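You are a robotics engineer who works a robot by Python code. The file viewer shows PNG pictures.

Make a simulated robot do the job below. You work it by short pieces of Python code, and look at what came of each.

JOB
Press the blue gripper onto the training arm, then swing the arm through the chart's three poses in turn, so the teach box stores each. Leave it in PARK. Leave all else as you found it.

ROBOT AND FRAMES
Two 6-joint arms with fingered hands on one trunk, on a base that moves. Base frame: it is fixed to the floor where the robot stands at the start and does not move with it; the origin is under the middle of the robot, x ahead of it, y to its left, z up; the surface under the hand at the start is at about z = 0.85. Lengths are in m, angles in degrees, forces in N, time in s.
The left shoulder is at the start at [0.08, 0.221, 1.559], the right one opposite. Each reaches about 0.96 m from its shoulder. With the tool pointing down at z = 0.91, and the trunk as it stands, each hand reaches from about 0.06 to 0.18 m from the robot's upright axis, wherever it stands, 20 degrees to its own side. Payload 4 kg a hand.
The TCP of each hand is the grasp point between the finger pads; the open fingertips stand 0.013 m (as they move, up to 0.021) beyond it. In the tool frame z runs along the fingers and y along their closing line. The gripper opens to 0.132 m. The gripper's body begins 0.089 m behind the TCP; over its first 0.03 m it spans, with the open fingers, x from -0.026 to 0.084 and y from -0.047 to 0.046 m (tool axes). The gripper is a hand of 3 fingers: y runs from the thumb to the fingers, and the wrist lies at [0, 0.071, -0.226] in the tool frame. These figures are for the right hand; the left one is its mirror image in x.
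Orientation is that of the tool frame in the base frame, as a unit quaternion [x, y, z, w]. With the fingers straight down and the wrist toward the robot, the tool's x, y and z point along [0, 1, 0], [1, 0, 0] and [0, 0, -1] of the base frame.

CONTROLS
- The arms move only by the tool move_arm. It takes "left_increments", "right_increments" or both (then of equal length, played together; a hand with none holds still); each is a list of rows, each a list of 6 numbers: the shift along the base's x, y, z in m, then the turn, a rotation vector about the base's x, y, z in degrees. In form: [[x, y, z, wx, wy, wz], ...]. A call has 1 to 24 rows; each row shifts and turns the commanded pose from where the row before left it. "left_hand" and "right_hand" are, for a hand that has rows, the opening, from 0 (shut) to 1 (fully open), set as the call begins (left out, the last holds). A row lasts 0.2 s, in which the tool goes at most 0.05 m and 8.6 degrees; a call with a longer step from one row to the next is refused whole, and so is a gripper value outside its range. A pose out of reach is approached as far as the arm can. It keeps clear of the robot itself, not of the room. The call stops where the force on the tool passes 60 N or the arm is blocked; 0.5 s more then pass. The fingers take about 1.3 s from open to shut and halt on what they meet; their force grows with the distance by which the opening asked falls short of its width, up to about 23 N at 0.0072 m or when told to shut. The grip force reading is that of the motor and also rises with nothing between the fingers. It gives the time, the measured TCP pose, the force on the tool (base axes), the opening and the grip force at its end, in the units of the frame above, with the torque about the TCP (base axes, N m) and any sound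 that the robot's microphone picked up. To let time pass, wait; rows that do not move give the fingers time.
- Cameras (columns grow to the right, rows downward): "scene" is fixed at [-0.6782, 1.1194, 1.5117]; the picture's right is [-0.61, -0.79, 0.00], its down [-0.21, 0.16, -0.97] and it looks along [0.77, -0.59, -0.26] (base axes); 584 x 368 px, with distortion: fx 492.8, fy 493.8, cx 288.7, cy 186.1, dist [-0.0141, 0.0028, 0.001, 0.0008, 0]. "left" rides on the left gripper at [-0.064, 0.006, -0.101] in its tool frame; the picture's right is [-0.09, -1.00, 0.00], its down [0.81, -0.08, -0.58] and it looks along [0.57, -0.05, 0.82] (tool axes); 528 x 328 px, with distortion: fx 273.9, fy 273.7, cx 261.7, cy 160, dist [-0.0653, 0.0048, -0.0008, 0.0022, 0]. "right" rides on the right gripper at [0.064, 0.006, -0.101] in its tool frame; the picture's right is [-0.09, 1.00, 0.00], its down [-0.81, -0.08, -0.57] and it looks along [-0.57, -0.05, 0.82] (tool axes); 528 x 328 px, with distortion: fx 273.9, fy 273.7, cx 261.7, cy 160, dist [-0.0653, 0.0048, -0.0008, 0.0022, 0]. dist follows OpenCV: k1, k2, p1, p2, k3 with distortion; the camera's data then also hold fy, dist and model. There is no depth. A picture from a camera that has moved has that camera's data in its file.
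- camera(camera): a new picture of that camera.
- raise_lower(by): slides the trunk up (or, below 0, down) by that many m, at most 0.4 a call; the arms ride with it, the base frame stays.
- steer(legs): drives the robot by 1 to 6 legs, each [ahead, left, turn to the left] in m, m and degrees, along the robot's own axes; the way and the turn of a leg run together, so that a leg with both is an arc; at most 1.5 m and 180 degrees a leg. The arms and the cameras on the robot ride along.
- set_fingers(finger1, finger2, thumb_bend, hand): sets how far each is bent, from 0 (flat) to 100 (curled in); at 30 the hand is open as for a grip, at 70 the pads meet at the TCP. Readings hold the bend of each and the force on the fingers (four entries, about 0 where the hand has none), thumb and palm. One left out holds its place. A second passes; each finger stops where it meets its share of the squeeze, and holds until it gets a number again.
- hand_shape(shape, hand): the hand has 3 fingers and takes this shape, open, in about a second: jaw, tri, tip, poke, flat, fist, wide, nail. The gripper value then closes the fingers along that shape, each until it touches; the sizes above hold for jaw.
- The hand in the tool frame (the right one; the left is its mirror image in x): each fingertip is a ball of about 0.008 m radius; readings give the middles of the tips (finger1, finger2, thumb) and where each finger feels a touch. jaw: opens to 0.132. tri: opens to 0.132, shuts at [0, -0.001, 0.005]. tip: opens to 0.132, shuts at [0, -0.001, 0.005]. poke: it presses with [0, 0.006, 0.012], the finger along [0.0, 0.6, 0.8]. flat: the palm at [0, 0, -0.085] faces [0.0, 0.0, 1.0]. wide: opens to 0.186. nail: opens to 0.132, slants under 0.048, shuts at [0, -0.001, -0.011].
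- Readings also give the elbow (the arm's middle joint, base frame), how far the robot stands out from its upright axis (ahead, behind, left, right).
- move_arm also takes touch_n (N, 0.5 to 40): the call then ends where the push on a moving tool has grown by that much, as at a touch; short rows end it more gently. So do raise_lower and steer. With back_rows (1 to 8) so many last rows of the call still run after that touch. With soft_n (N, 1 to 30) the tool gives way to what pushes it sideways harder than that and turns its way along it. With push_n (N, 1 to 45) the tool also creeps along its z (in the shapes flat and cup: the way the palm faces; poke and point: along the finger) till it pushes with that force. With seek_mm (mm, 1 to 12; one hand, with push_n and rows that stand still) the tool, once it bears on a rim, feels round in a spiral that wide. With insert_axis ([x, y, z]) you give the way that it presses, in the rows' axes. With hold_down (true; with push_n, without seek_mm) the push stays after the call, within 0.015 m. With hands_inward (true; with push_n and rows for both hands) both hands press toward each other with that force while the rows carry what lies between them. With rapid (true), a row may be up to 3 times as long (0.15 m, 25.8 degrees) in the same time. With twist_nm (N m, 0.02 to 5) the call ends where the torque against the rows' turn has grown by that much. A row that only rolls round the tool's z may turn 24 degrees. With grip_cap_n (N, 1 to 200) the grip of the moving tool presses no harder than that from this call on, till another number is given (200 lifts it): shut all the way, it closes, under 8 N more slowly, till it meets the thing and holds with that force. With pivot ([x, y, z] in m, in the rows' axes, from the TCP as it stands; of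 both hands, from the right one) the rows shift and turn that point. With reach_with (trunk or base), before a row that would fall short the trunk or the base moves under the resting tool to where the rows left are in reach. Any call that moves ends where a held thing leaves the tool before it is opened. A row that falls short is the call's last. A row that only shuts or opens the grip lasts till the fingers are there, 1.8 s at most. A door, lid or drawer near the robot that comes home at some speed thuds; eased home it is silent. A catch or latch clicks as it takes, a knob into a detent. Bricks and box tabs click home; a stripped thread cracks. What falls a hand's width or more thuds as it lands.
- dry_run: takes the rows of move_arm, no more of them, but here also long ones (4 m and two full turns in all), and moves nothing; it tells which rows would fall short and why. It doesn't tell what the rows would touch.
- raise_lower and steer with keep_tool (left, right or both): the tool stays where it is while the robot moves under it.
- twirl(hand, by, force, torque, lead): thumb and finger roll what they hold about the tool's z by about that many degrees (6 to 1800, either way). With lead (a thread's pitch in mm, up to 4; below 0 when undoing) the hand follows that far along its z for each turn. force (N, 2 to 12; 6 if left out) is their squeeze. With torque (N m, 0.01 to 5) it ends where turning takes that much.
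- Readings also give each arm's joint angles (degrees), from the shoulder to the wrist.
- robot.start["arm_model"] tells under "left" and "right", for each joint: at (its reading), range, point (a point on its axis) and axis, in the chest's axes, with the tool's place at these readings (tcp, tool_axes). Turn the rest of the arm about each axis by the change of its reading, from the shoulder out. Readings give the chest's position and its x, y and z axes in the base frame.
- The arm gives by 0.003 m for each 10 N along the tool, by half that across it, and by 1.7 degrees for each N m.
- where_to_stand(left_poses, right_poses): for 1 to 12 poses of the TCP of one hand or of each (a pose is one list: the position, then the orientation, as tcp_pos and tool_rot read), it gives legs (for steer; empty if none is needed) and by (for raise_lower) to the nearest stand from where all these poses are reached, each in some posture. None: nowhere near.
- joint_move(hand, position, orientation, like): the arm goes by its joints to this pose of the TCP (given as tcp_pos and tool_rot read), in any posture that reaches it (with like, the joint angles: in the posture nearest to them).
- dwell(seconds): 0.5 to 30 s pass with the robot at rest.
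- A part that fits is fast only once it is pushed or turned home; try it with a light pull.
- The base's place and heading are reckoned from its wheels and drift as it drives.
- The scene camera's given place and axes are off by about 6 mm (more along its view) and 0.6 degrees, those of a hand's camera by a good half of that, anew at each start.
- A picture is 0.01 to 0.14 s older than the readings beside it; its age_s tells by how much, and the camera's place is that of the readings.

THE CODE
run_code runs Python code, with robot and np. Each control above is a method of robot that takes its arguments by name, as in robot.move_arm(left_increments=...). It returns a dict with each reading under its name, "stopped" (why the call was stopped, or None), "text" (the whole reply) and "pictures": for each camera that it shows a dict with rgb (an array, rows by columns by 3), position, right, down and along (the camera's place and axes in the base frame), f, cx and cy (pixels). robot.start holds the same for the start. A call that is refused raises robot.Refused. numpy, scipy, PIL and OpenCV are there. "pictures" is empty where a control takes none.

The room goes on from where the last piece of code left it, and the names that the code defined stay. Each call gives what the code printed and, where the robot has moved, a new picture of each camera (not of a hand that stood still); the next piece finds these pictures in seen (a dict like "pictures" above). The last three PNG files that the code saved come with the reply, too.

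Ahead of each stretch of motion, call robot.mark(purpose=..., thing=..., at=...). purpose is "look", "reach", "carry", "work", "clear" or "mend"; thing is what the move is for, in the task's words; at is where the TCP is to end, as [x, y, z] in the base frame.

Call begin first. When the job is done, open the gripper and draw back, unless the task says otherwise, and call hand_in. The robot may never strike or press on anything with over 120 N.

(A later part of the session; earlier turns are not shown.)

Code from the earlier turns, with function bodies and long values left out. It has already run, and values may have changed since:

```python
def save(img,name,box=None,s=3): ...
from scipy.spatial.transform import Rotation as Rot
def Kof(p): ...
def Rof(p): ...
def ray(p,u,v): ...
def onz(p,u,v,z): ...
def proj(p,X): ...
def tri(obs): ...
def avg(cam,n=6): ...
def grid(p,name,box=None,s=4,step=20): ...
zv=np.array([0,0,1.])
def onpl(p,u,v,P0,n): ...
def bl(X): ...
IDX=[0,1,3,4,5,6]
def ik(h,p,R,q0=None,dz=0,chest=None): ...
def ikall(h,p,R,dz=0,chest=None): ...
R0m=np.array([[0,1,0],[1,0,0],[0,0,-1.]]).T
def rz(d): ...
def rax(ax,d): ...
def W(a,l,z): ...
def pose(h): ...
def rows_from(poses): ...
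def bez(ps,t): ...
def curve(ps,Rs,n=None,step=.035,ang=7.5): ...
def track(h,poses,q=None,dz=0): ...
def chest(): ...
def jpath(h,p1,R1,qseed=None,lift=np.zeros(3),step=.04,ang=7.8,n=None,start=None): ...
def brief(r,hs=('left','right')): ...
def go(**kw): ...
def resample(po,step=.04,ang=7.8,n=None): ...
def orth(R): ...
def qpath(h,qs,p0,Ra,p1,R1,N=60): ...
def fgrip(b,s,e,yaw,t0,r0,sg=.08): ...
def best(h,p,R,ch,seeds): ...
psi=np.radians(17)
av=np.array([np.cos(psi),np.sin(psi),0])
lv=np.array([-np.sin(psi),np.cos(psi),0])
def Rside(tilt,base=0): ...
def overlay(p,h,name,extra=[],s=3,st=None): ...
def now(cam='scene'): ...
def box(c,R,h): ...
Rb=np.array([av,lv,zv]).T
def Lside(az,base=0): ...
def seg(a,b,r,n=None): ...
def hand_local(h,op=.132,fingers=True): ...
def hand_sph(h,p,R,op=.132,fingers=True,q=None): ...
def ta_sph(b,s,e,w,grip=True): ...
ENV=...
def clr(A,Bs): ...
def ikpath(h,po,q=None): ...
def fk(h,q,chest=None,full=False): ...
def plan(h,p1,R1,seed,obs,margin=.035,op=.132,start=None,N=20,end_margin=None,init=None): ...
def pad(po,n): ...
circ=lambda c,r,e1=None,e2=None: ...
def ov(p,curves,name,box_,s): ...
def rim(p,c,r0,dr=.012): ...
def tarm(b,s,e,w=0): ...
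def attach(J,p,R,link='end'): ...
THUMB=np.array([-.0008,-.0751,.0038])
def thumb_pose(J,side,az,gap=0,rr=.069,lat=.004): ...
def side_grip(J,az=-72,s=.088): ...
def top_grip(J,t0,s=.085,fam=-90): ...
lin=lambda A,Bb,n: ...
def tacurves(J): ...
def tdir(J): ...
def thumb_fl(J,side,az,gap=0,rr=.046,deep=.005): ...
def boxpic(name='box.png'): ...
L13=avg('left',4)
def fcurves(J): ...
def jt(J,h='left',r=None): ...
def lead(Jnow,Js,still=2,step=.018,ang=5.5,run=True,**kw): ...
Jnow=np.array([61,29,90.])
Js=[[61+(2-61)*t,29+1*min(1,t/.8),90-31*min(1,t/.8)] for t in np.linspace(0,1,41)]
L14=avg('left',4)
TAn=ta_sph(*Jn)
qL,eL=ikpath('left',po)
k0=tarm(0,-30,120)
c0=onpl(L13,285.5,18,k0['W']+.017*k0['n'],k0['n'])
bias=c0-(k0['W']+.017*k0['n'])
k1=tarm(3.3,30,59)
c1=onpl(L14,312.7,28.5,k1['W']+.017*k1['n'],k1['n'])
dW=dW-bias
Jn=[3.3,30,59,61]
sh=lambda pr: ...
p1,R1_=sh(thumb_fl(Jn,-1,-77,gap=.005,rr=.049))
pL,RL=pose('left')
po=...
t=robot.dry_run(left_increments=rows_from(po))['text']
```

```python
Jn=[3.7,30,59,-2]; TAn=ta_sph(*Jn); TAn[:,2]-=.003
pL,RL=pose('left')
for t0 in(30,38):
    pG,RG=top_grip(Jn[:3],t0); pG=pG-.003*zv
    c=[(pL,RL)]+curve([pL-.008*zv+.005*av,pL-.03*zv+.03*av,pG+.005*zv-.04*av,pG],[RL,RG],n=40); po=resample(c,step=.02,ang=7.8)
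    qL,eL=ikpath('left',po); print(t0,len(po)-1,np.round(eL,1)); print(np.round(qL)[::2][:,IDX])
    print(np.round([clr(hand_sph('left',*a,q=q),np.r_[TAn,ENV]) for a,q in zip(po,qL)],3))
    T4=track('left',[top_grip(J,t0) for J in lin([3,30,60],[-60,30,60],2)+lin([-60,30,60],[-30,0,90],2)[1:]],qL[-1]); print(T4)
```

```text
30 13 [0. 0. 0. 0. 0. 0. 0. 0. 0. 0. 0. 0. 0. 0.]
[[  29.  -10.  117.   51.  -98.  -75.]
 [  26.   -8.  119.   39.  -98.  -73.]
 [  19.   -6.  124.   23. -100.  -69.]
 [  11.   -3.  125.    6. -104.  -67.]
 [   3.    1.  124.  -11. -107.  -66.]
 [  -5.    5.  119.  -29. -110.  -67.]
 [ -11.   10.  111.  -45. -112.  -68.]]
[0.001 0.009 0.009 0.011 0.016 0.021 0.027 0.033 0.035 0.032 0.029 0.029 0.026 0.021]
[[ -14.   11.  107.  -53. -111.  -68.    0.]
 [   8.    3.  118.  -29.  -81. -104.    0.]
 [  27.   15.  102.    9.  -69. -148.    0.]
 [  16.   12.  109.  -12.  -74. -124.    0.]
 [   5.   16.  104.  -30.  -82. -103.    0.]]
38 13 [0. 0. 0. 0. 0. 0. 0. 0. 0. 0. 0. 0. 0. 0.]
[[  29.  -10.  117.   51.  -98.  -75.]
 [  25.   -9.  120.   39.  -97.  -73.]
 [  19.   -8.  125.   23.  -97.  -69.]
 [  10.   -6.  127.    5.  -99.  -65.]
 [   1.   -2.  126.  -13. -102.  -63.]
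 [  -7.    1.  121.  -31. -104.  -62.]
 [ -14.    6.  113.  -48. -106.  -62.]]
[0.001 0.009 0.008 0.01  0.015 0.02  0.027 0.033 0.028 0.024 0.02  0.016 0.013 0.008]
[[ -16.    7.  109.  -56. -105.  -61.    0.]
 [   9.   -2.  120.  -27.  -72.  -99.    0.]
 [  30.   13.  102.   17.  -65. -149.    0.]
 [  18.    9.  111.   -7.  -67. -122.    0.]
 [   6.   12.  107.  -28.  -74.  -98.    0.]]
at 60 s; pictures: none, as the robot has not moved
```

```python
pG,RG=top_grip(Jn[:3],30); pG=pG-.003*zv
c=[(pL,RL)]+curve([pL-.009*zv+.005*av,pL-.034*zv+.03*av,pG+.003*zv-.04*av,pG],[RL,RG],n=40); po=resample(c,step=.02,ang=7.8)
t=robot.dry_run(left_increments=rows_from(po))['text']; print(t.split('\n')[0])
if 'every row' in t:
    robot.mark(purpose='reach',thing='training arm forearm',at=pG.tolist())
    r=go(left_increments=rows_from(po))
    print('err',(pose('left')[0]-pG)@Rb,np.degrees(Rot.from_matrix(pose('left')[1]@RG.T).as_rotvec())@Rb)
    L15=avg('left',4); overlay(L15,'left','a.png',[np.array(c)-.003*zv for c in tacurves(Jn)+fcurves(Jn)])
boxpic()
```

```text
every row is in reach
stopped: None clock 64.1
left pos [0.5774, 0.2187, 1.1307] bench [-0.185  -0.0155  1.1307] F [-0.2, -1.7, -0.3] T [0.04, 0.03, 0.01] open 0.131 0.0 q [-14.0, 11.9, 0.0, 106.9, -52.5, -112.6, -68.1]
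  > left joints allow a turn about the tool's z of: [100.0, 0.0]
err [-0.0015 -0.0011  0.0008] [-0.4605  0.4116  0.6024]
at 64 s; pictures: scene, left, a.png, box.png
```

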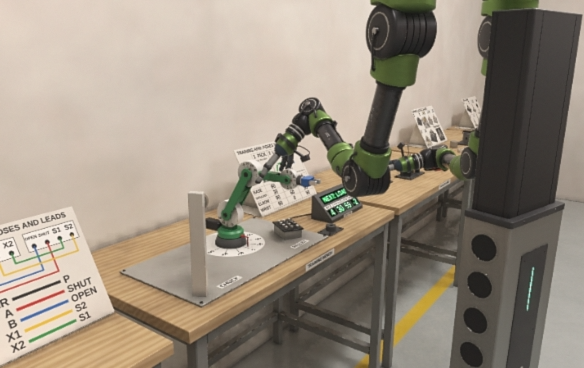

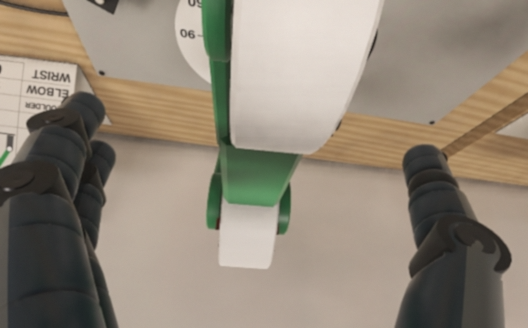

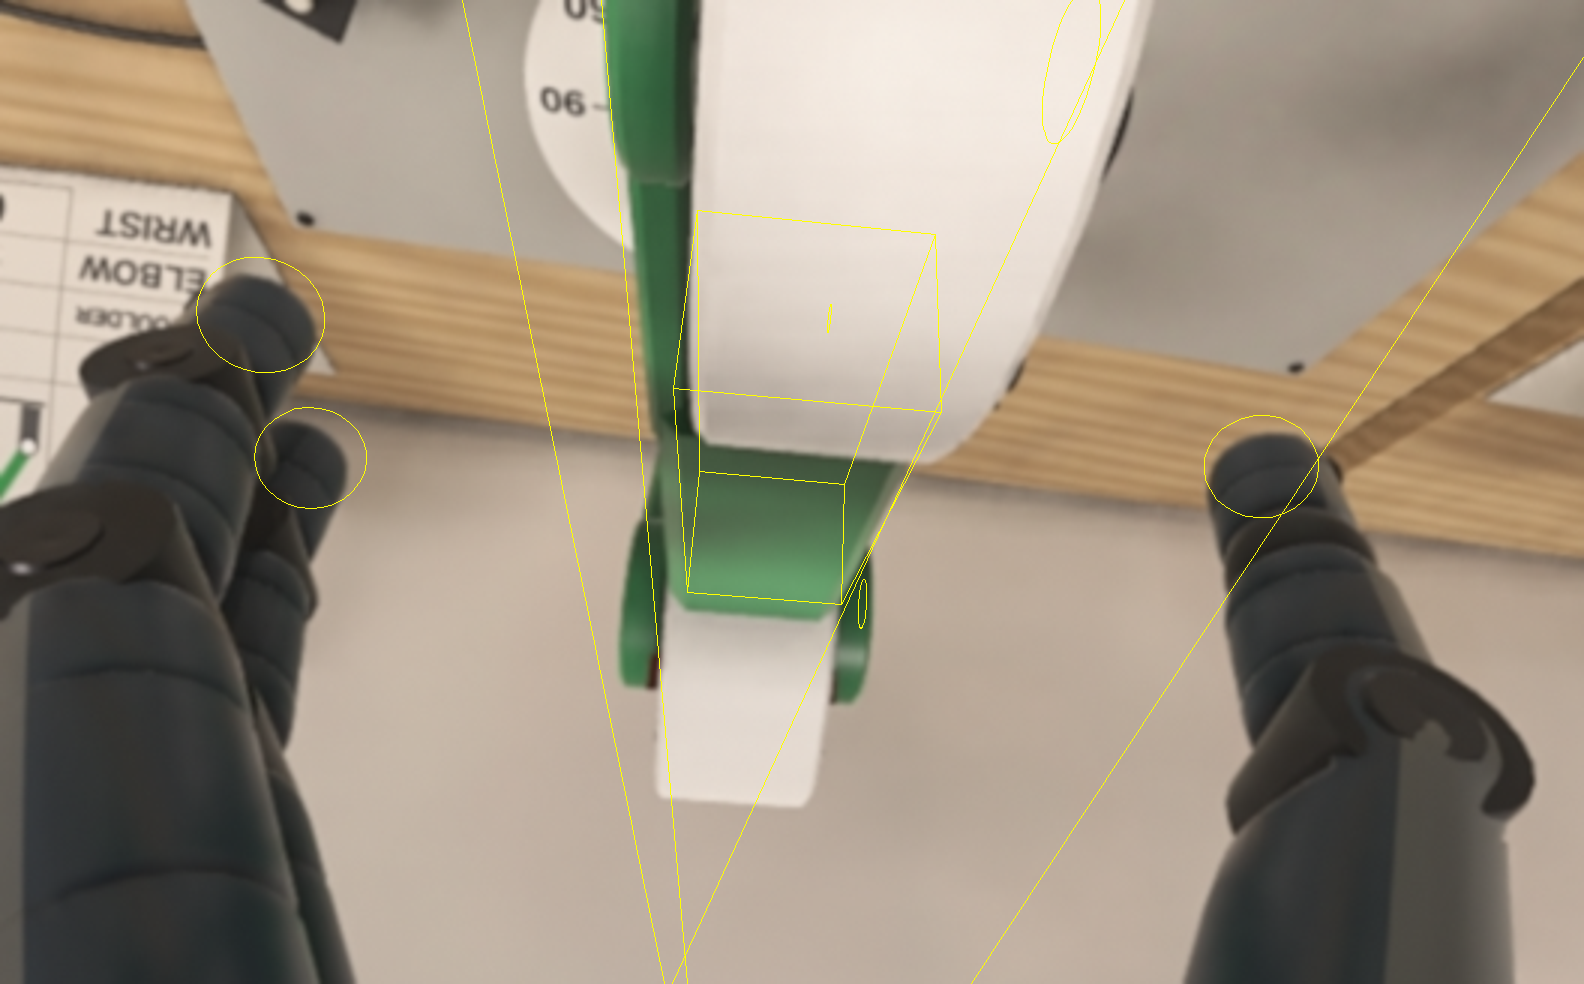

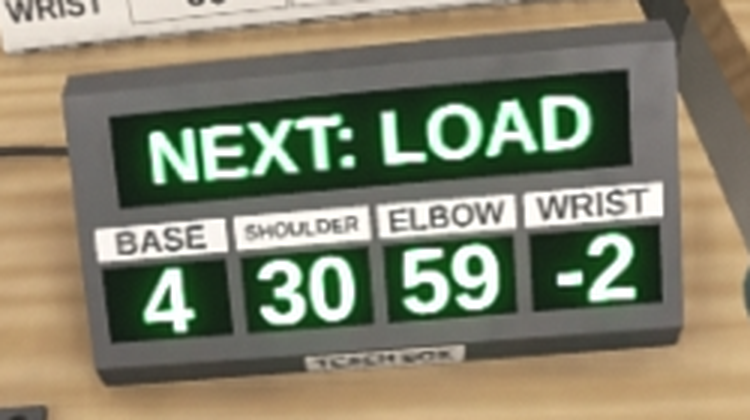

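```python
r=go(left_increments=[[0]*6],left_hand=0)
print(r['left_finger forces'],r['left_fingertips'],r.get('left_touch'))
boxpic('a.png')
if min(r['left_finger forces'][:2])>4:
    Jnow=np.array([3.7,30,59])
    robot.mark(purpose='work',thing='training arm to LOAD',at=attach(Jnow,*pose('left'),link='f')([-60,30,60])[0].tolist())
    r=lead(Jnow,lin(Jnow,[-45,29.5,60],30),still=0,ang=6)
boxpic(); S16=avg('scene',6); grid(S16,'b.png',(170,130,280,250),8,10)
```

```text
stopped: None clock 69.1
left pos [0.5787, 0.219, 1.132] bench [-0.1837 -0.0156  1.132 ] F [1.9, 0.4, 0.4] T [-0.04, -0.02, -0.07] open 0.0264 23.5 q [-14.0, 11.8, 0.0, 106.9, -52.3, -112.5, -68.1]
  > left joints allow a turn about the tool's z of: [100.0, 0.0]
[11.2, 11.3, 0.0, 0.0, 21.9, 0.1] [[-0.0122, 0.0207, 0.0052], [0.0122, 0.0216, 0.0051], [0.0002, -0.0197, 0.0041]] [[-0.0112, 0.0156, 0.005], [0.0126, 0.0168, 0.0053], [-0.0006, -0.0158, 0.004]]
10 [0. 0. 0. 0. 0. 0. 0. 0. 0. 0. 0.] [0.234 0.215 0.197 0.18  0.163 0.148 0.136 0.126 0.108 0.096 0.085]
every row is in reach
stopped: None clock 71.6
left pos [0.5886, 0.3638, 1.1303] bench [-0.1319  0.12    1.1303] F [0.7, -2.6, -0.2] T [-0.07, 0.1, -0.03] open 0.0265 22.5 q [19.6, 7.0, 0.0, 113.0, -9.4, -73.2, -127.5]
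  > left joints allow a turn about the tool's z of: [30.0, -60.0]
mean [-0.0908 -2.6911 -0.2   ] err [ 0.0002 -0.0005 -0.0017] [12.7, 11.5, 0.1, 0.0, 22.1, 0.1] [[-0.0124, 0.0213, 0.0052], [0.0122, 0.0216, 0.0051], [-0.0003, -0.02, 0.0025]] [0.   0.07 0.06]
at 72 s; pictures: scene, left, a.png, box.png, b.png
```

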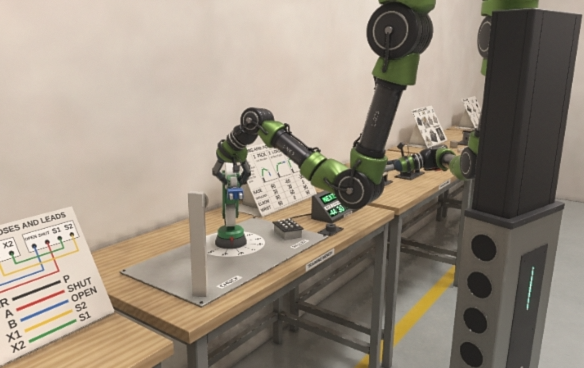

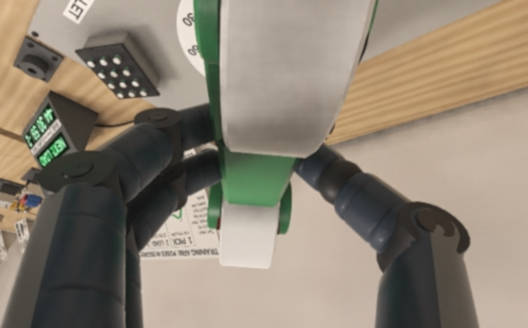

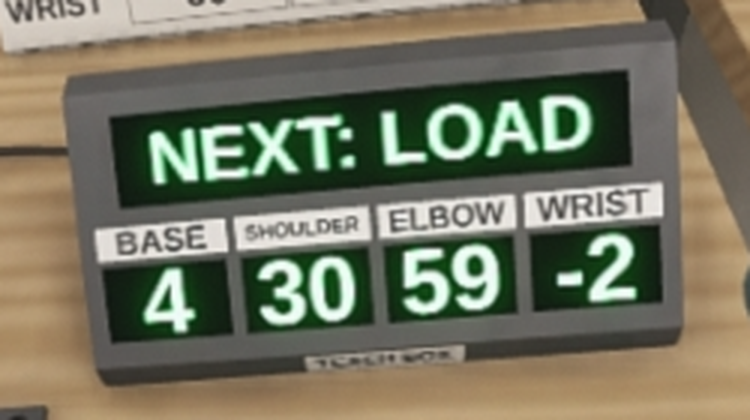

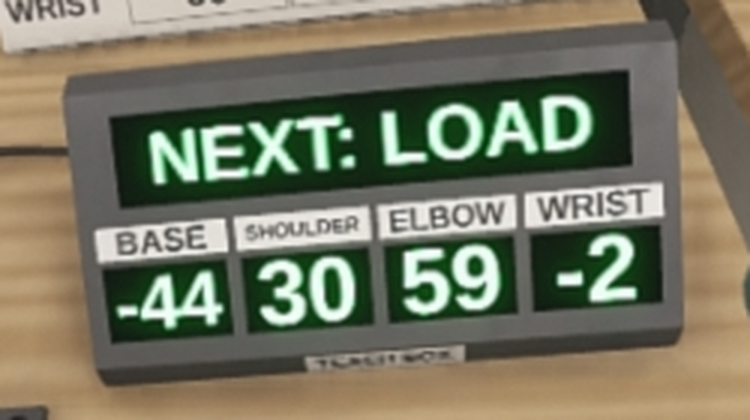

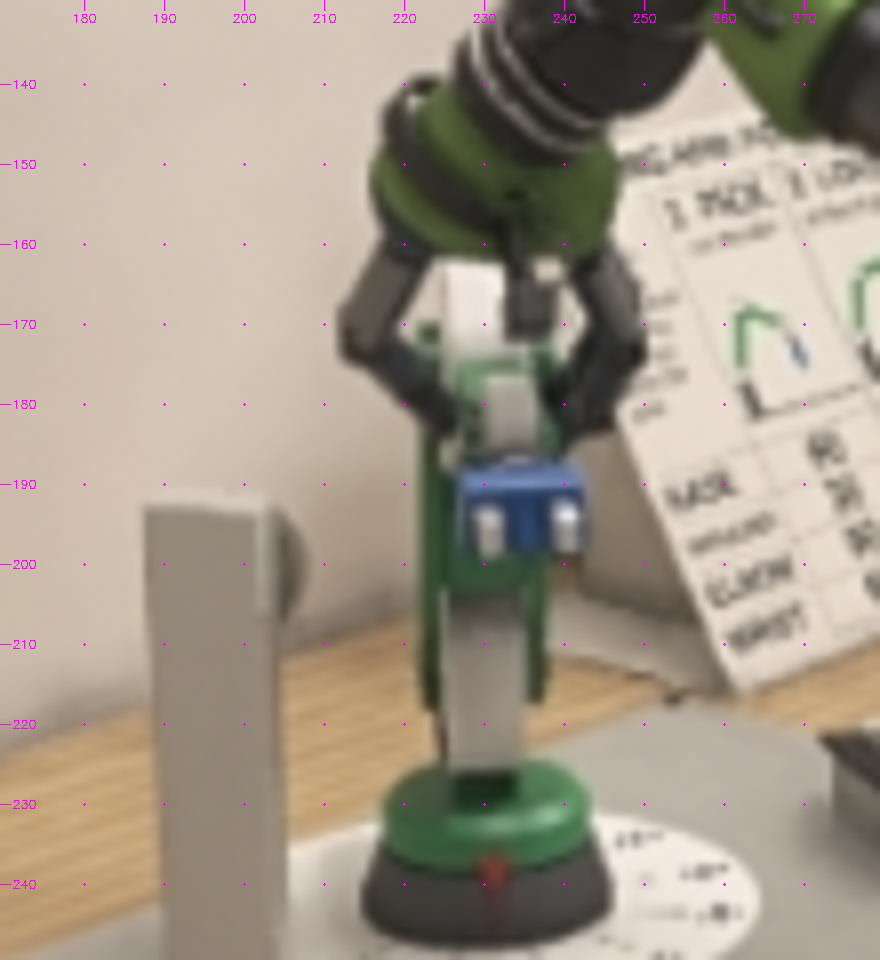

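```python
Jnow=np.array([-44,30,59.])
r=lead(Jnow,lin(Jnow,[-60,30,59.5],20),still=6,ang=4,touch_n=6)
boxpic(); S17=avg('scene',6); grid(S17,'b.png',(170,130,280,250),8,10)
```

```text
6 [0. 0. 0. 0. 0. 0. 0.] [0.085 0.072 0.062 0.053 0.046 0.044 0.043]
every row is in reach
stopped: None clock 74.9
left pos [0.6171, 0.4031, 1.1307] bench [-0.0932  0.1492  1.1307] F [1.5, -4.3, 0.2] T [-0.05, 0.09, -0.01] open 0.0261 22.6 q [27.6, 15.1, 0.0, 101.8, 9.8, -69.7, -149.3]
  > left joints allow a turn about the tool's z of: [20.0, -80.0]
mean [ 0.4711 -4.4105 -0.26  ] err [ 0.     -0.0004  0.0011] [12.0, 11.4, 0.1, 0.0, 21.5, 0.0] [[-0.0124, 0.0213, 0.0052], [0.0122, 0.0216, 0.0051], [-0.0004, -0.0199, 0.0039]] [-0.3   0.63  0.02]
at 75 s; pictures: scene, left, box.png, b.png
```

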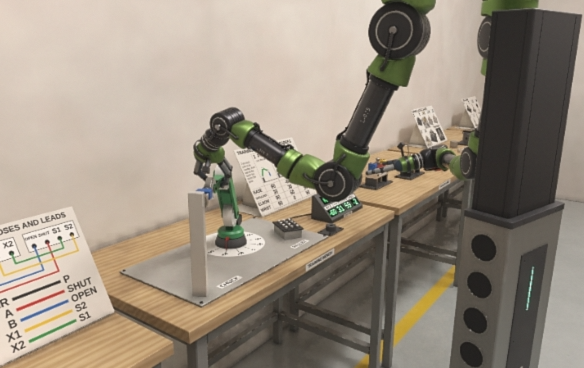

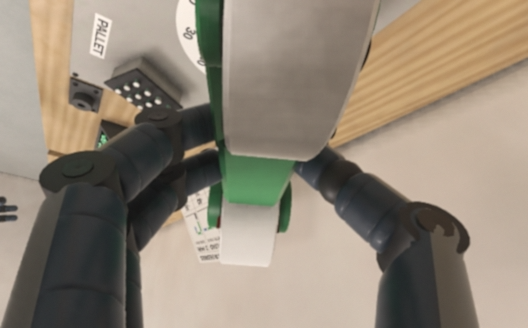

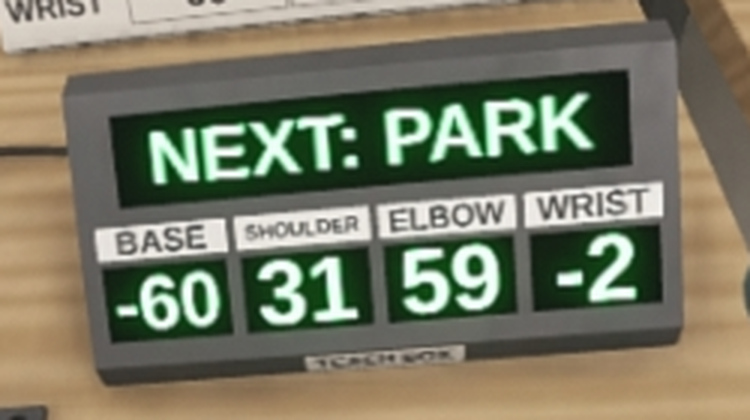

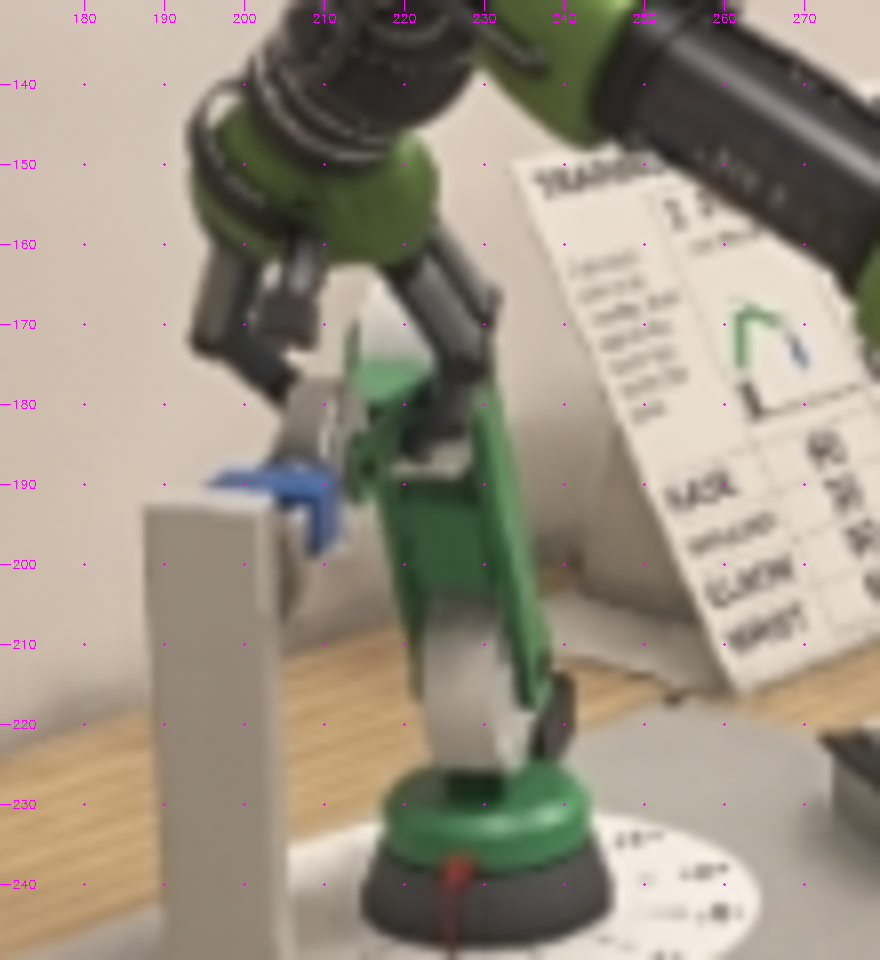

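```python
Jnow=np.array([-60,30.7,59.])
Js=[[-60+31*t**1.5,30.7+(-2.5-30.7)*t,59+(94-59)*t] for t in np.linspace(0,1,31)]
robot.mark(purpose='work',thing='training arm to PARK',at=attach(Jnow,*pose('left'),link='f')(Js[-1])[0].tolist())
r=lead(Jnow,Js,still=2,step=.014,ang=5)
boxpic()
```

```text
10 [0. 0. 0. 0. 0. 0. 0. 0. 0. 0. 0.] [0.043 0.056 0.069 0.083 0.099 0.115 0.132 0.149 0.168 0.177 0.186]
every row is in reach
stopped: None clock 77.4
left pos [0.6637, 0.3053, 1.1566] bench [-0.0772  0.0421  1.1566] F [-11.4, 4.4, 5.2] T [0.05, 0.02, -0.28] open 0.0283 23.8 q [5.4, 16.2, 0.0, 104.1, -29.1, -79.8, -102.3]
  > left joints allow a turn about the tool's z of: [60.0, -50.0]
mean [-9.4978  7.5153  5.51  ] err [-0.0051  0.0073  0.0035] [12.3, 13.4, 0.0, 0.0, 26.8, 0.0] [[-0.0134, 0.0208, 0.0034], [0.0121, 0.0207, 0.0055], [-0.0004, -0.0203, 0.0034]] [ 0.38 -1.72  0.47]
at 77 s; pictures: scene, left, box.png
```

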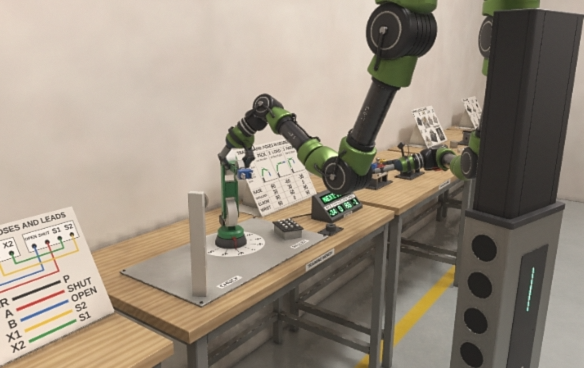

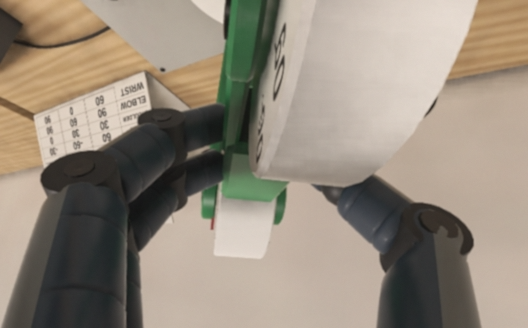

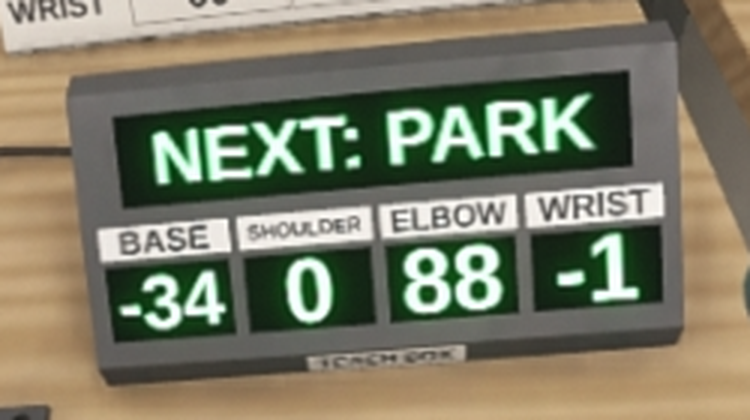

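```python
Jnow=np.array([-34,0,88.])
r=lead(Jnow,lin(Jnow,[-29.8,.3,90.7],6),still=2)
boxpic()
```

```text
2 [0. 0. 0.] [0.179 0.183 0.186]
every row is in reach
stopped: None clock 78.3
left pos [0.6636, 0.3, 1.1522] bench [-0.0788  0.037   1.1522] F [-9.9, 4.5, 5.9] T [0.04, 0.02, -0.2] open 0.0284 23.6 q [3.7, 14.5, 0.0, 104.7, -32.5, -79.5, -95.6]
  > left joints allow a turn about the tool's z of: [60.0, -60.0]
mean [-8.2968  6.9285  5.45  ] err [ 0.0024 -0.0003 -0.    ] [12.2, 13.0, 0.0, 0.1, 27.0, 0.1] [[-0.0134, 0.0208, 0.0034], [0.0121, 0.0207, 0.0055], [-0.0004, -0.0203, 0.0034]] [ 0.37 -1.44  0.47]
at 78 s; pictures: scene, left, box.png
```

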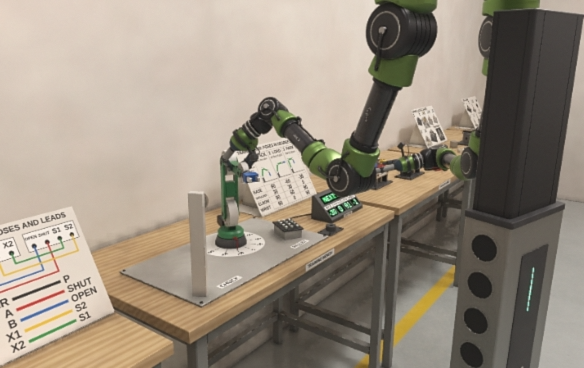

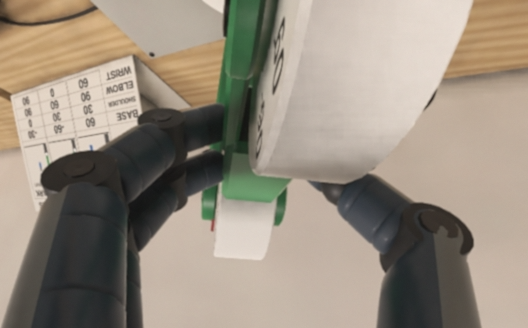

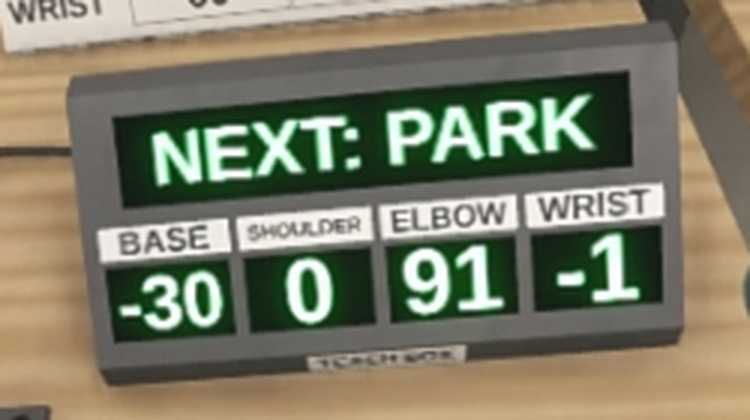

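```python
Jn=[-30,0,91,-1]; TAn=ta_sph(*Jn); TAn[:,2]-=.002
def tip_push(w,gap=0):
    J=Jn[:3]+[w]; k=tarm(*J); u=(w+1)/91
    tip=k['W']-.002*zv+(.073-.008*u)*k['g']-(.019+gap)*tdir(J); R=rz(-30)@rax(lv,-(33+25*u))@rz(np.degrees(psi)-90)@R0m
    return tip-R@THUMB,R
pL,RL=pose('left'); k=tarm(*Jn); p1,R1_=tip_push(-1,.012)
app=resample(curve([pL,pL+.055*zv+.02*k['o'],p1+.05*zv-.02*k['o'],p1],[RL,R1_],n=40),step=.024)
arc=[tip_push(-1,.004)]+[tip_push(w) for w in np.linspace(5,84,9)]
qL,eL=ikpath('left',app+arc); print(len(app),np.round(eL,1)); print(np.round(qL)[::3][:,IDX])
print(np.round([clr(hand_sph('left',*a,q=q),np.r_[TAn,ENV]) for a,q in zip(app,qL)],3))
def nothumbtip(a):
    S=hand_sph('left',*a); return S[np.linalg.norm(S[:,:3]-(a[0]+a[1]@THUMB),axis=1)>.02]
print(np.round([clr(nothumbtip(a),np.r_[ta_sph(*Jn[:3],w),ENV]) for a,w in zip(arc[1:],np.linspace(5,84,9))],3))
print(robot.dry_run(left_increments=rows_from(app+arc))['text'].split('\n')[0])
```

```text
9 [0. 0. 0. 0. 0. 0. 0. 0. 0. 0. 0. 0. 0. 0. 0. 0. 0. 0. 0.]
[[   4.   15.  104.  -32.  -79.  -95.]
 [   3.   11.  117.  -32.  -88. -102.]
 [   0.    3.  130.  -33.  -93. -104.]
 [  -0.   -5.  133.  -33.  -88. -101.]
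 [   1.  -13.  130.  -32.  -73.  -92.]
 [   1.  -16.  124.  -35.  -59.  -81.]
 [   0.  -16.  116.  -41.  -47.  -68.]]
[0.017 0.039 0.04  0.036 0.028 0.026 0.028 0.027 0.01 ]
[0.015 0.016 0.017 0.018 0.018 0.018 0.018 0.017 0.016]
every row is in reach
at 78 s; pictures: scene
```

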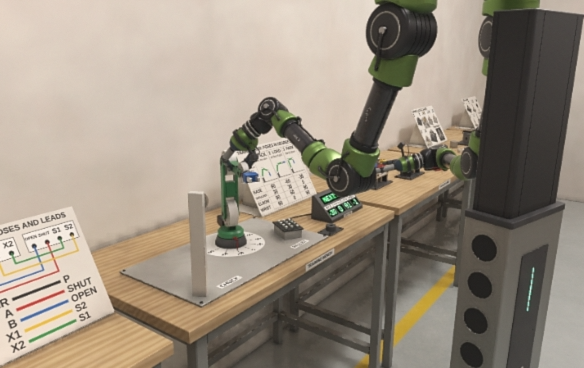

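```python
robot.mark(purpose='reach',thing='training arm wrist',at=p1.tolist())
r=go(left_increments=[[0]*6],left_hand=1.0)
pL,RL=pose('left')
app=resample(curve([pL,pL+.055*zv+.02*k['o'],p1+.05*zv-.02*k['o'],p1],[RL,R1_],n=40),step=.024)
r=go(left_increments=rows_from(app))
print('err',(pose('left')[0]-p1)@Rb)
L18=avg('left',4); overlay(L18,'left','a.png',[np.array(c)-.002*zv for c in tacurves(Jn)]); boxpic()
S18=avg('scene',6); ov(S18,[np.array(c)-.002*zv for c in tacurves(Jn)],'b.png',(205,135,295,215),10)
```

```text
stopped: None clock 82.1
left pos [0.6634, 0.3005, 1.152] bench [-0.0789  0.0376  1.152 ] F [-0.3, -0.3, 0.5] T [0.03, 0.01, 0.01] open 0.1306 0.1 q [3.8, 14.1, 0.0, 105.4, -32.4, -79.8, -95.4]
  > left joints allow a turn about the tool's z of: [60.0, -60.0]
stopped: None clock 84.3
left pos [0.5128, 0.2541, 1.1785] bench [-0.2365  0.0372  1.1785] F [-0.4, 0.1, 0.7] T [0.01, 0.0, 0.01] open 0.1306 0.1 q [-1.6, -5.2, 0.0, 134.1, -33.1, -89.2, -100.4]
  > left joints allow a turn about the tool's z of: [60.0, -30.0]
err [ 0.0024 -0.0069 -0.0035]
at 84 s; pictures: scene, left, a.png, box.png, b.png
```

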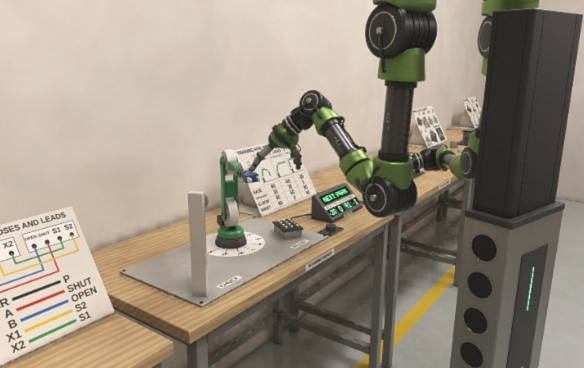

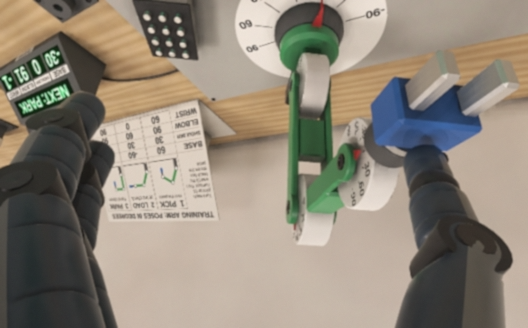

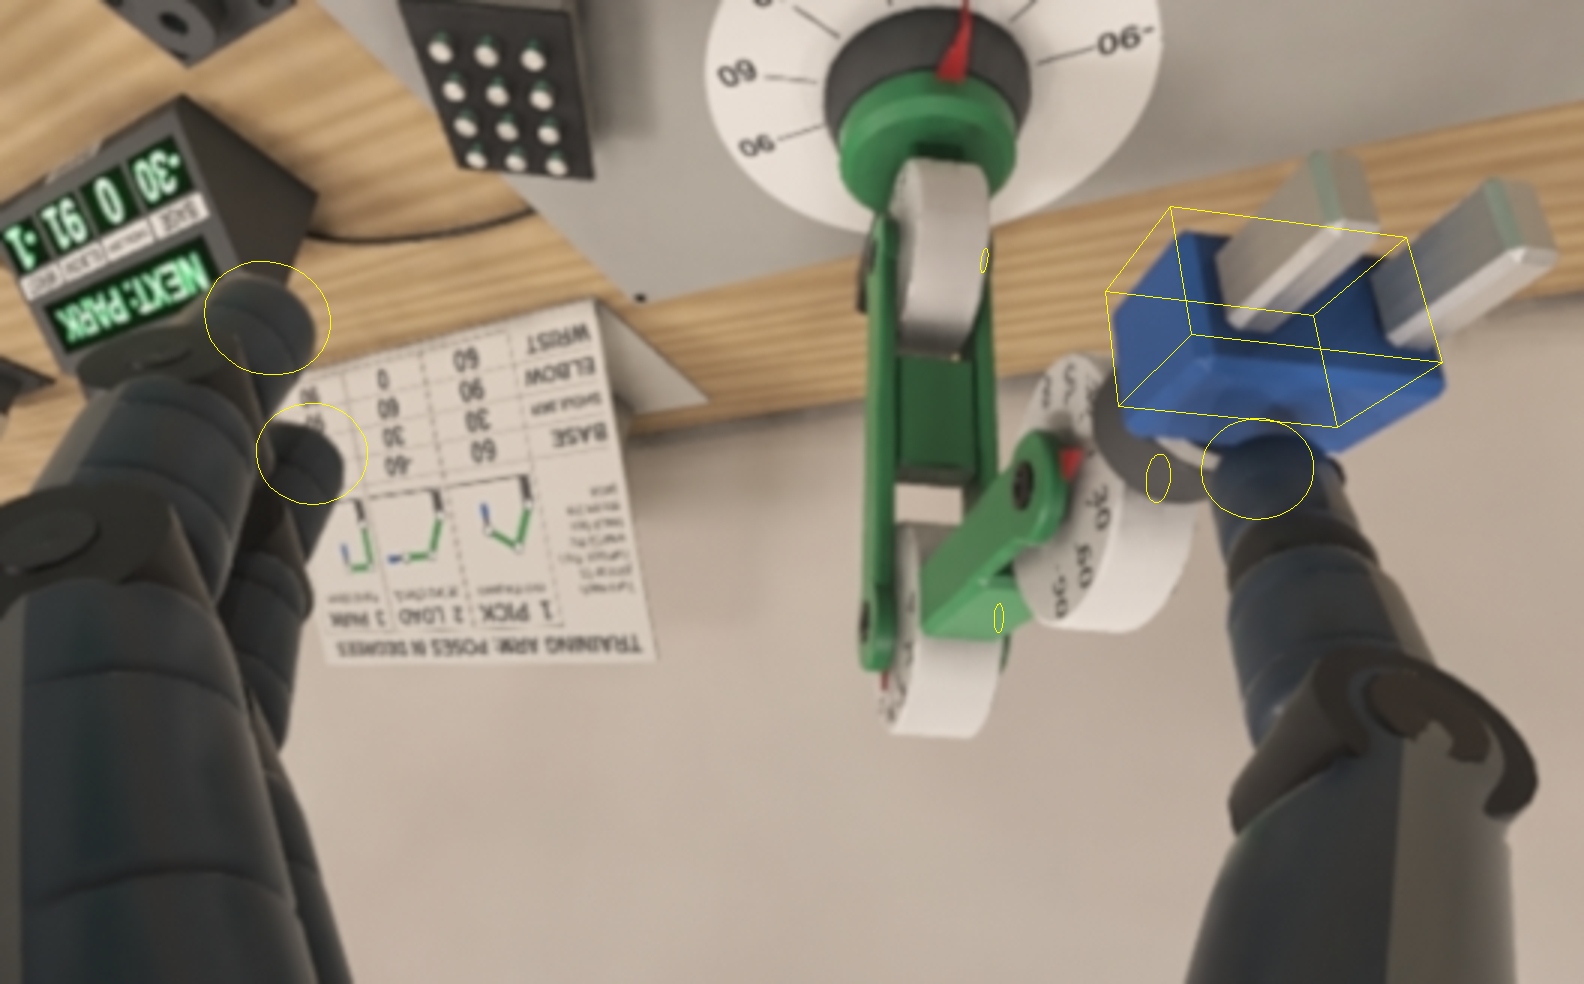

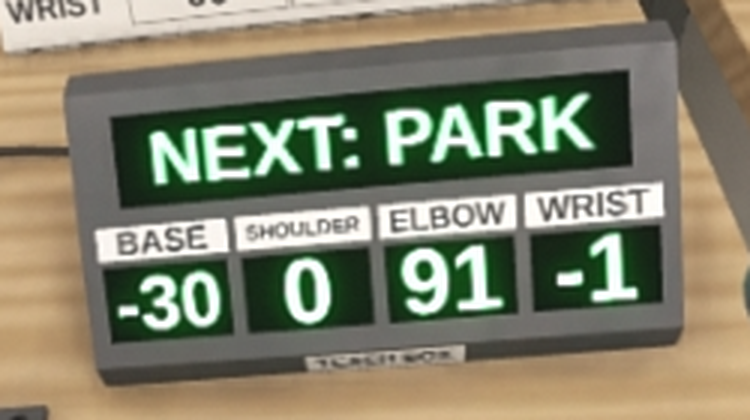

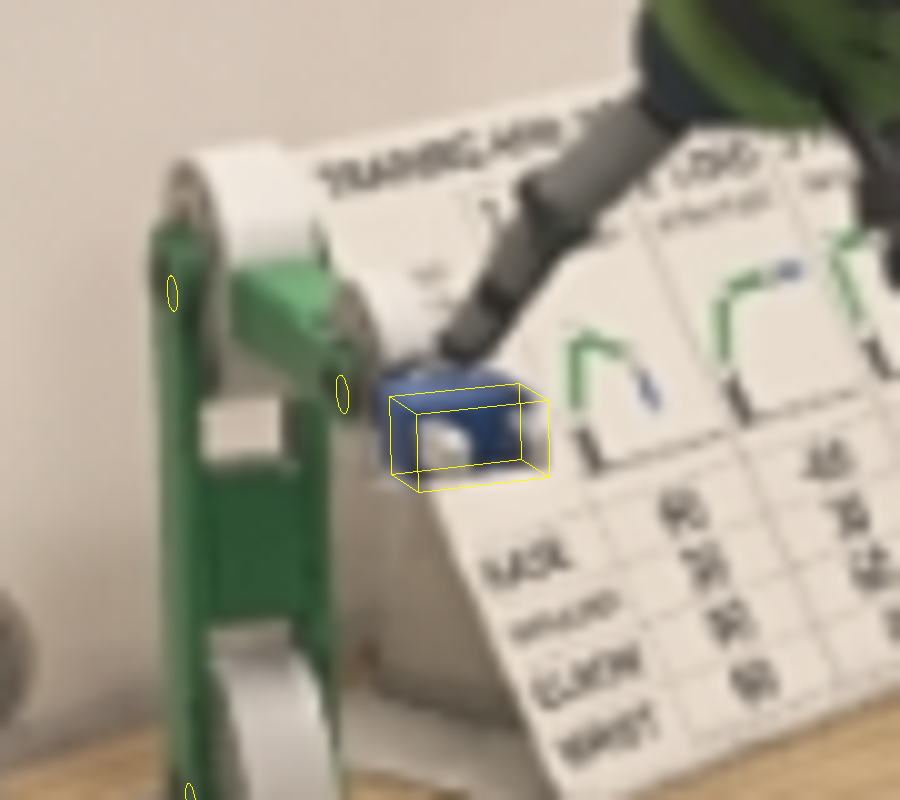

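```python
po=[pose('left'),tip_push(-1,.005)]+[tip_push(w) for w in np.linspace(4,85,10)]
robot.mark(purpose='work',thing='training arm wrist',at=tip_push(90)[0].tolist())
r=go(left_increments=rows_from(po)+[[0]*6]*2)
print('mean',np.array(r['left_mean force'])@Rb,'err',(pose('left')[0]-po[-1][0])@Rb,r['left_finger forces'],r.get('left_touch'))
boxpic()
```

```text
stopped: None clock 87.2
left pos [0.5534, 0.2496, 1.0869] bench [-0.199   0.0211  1.0869] F [-1.8, 0.0, -1.3] T [-0.04, 0.04, 0.16] open 0.1312 0.1 q [0.5, -16.5, 0.0, 116.8, -40.8, -47.1, -68.2]
  > left joints allow a turn about the tool's z of: [220.0, -360.0]
mean [-1.9516  1.0045 -0.74  ] err [-0.0018  0.001   0.0007] [0.1, 0.0, 0.0, 0.0, 2.1, 0.0] [None, None, [0.0042, -0.0748, 0.0109]]
at 87 s; pictures: scene, left, box.png
```

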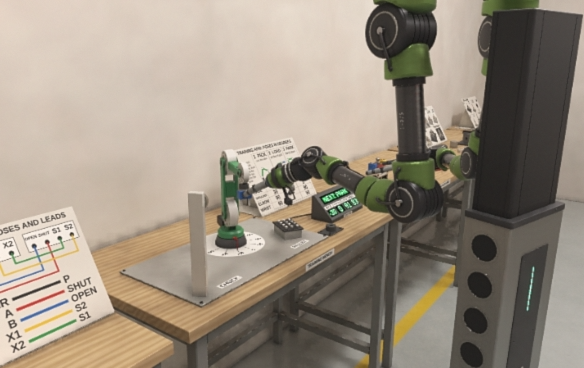

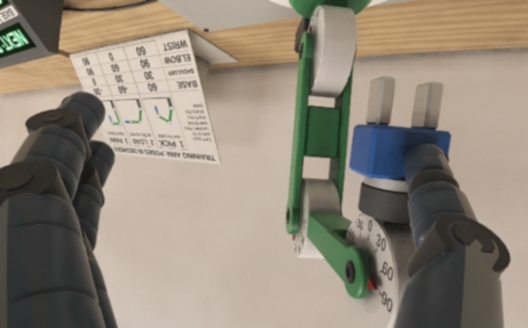

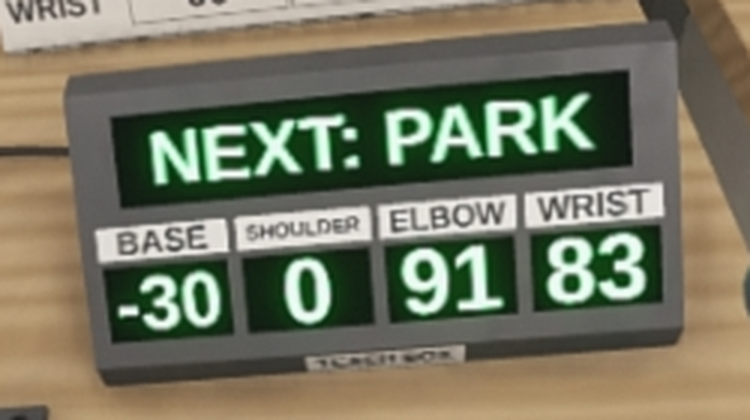

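```python
po=[tip_push(w) for w in(85,89,91.8)]
r=go(left_increments=rows_from(po)+[[0]*6]*6)
boxpic()
```

```text
stopped: None clock 88.8
left pos [0.5605, 0.2487, 1.0846] bench [-0.1924  0.0181  1.0846] F [-2.7, 0.3, -0.7] T [-0.1, 0.08, 0.2] open 0.1307 0.0 q [0.3, -15.9, 0.0, 115.0, -42.5, -45.0, -64.8]
  > left joints allow a turn about the tool's z of: [40.0, -300.0]
at 89 s; pictures: scene, left, box.png
```

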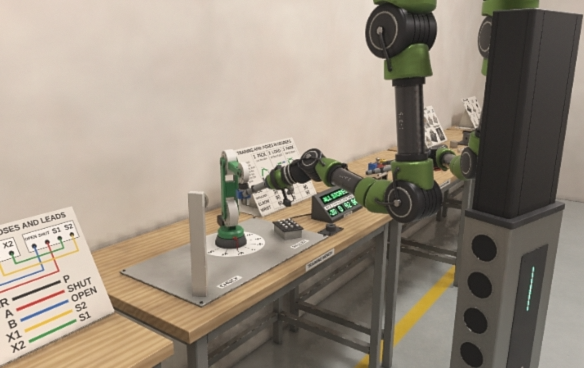

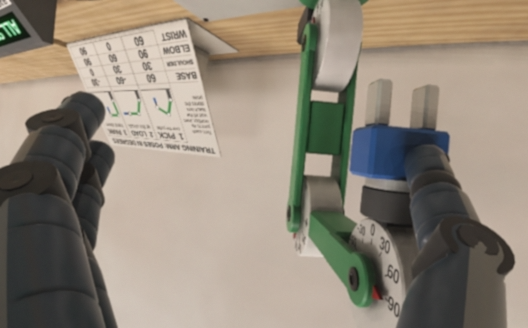

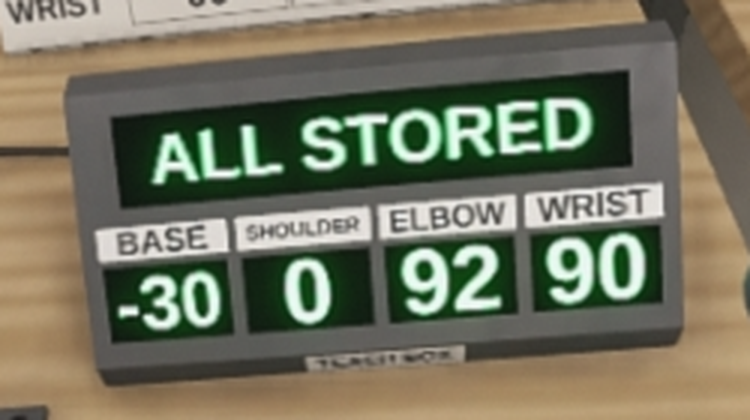

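```python
pL,RL=pose('left'); k=tarm(-30,0,92,90); pe=pL+.06*k['o']-.08*av+.03*zv
po=resample(curve([pL,pL+.05*k['o'],pe],[RL,RL],n=20),step=.025)
qL,eL=ikpath('left',po); print(np.round([clr(hand_sph('left',*a,q=q),np.r_[ta_sph(-30,0,92,90),ENV]) for a,q in zip(po,qL)],3))
t=robot.dry_run(left_increments=rows_from(po))['text']; print(t.split('\n')[0])
if 'every row' in t:
    robot.mark(purpose='clear',thing='training arm',at=pe.tolist())
    r=go(left_increments=rows_from(po))
    r=robot.dwell(seconds=2); brief(r)
p=boxpic(); S19=avg('scene',6); save(S19['rgb'],'a.png',(110,120,400,320),5); save(p['rgb'],'b.png',None,2)
```

```text
[0.    0.021 0.042 0.06  0.077 0.095 0.115]
every row is in reach
stopped: None clock 90.6
left pos [0.4256, 0.2371, 1.1154] bench [-0.3248  0.0465  1.1154] F [0.1, 0.3, -0.8] T [-0.02, 0.03, -0.03] open 0.1309 0.0 q [-3.0, -38.3, 0.0, 133.4, -48.0, -44.3, -57.9]
  > left joints allow a turn about the tool's z of: [40.0, -180.0]
stopped: None clock 92.6
left pos [0.4259, 0.2367, 1.1158] bench [-0.3247  0.046   1.1158] F [-0.6, -0.6, -0.1] T [-0.02, 0.03, -0.02] open 0.1309 0.1 q [-3.1, -38.3, 0.0, 133.5, -47.9, -44.4, -57.9]
right pos [0.6109, -0.3146, 1.0702] bench [-0.3089 -0.5353  1.0702] F [0.3, 0.7, -0.1] T [-0.03, -0.01, 0.02] open 0.1311 0.1 q [33.1, 5.2, 0.0, 82.9, 76.6, -91.1, 9.6]
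at 93 s; pictures: scene, left, box.png, a.png, b.png
```

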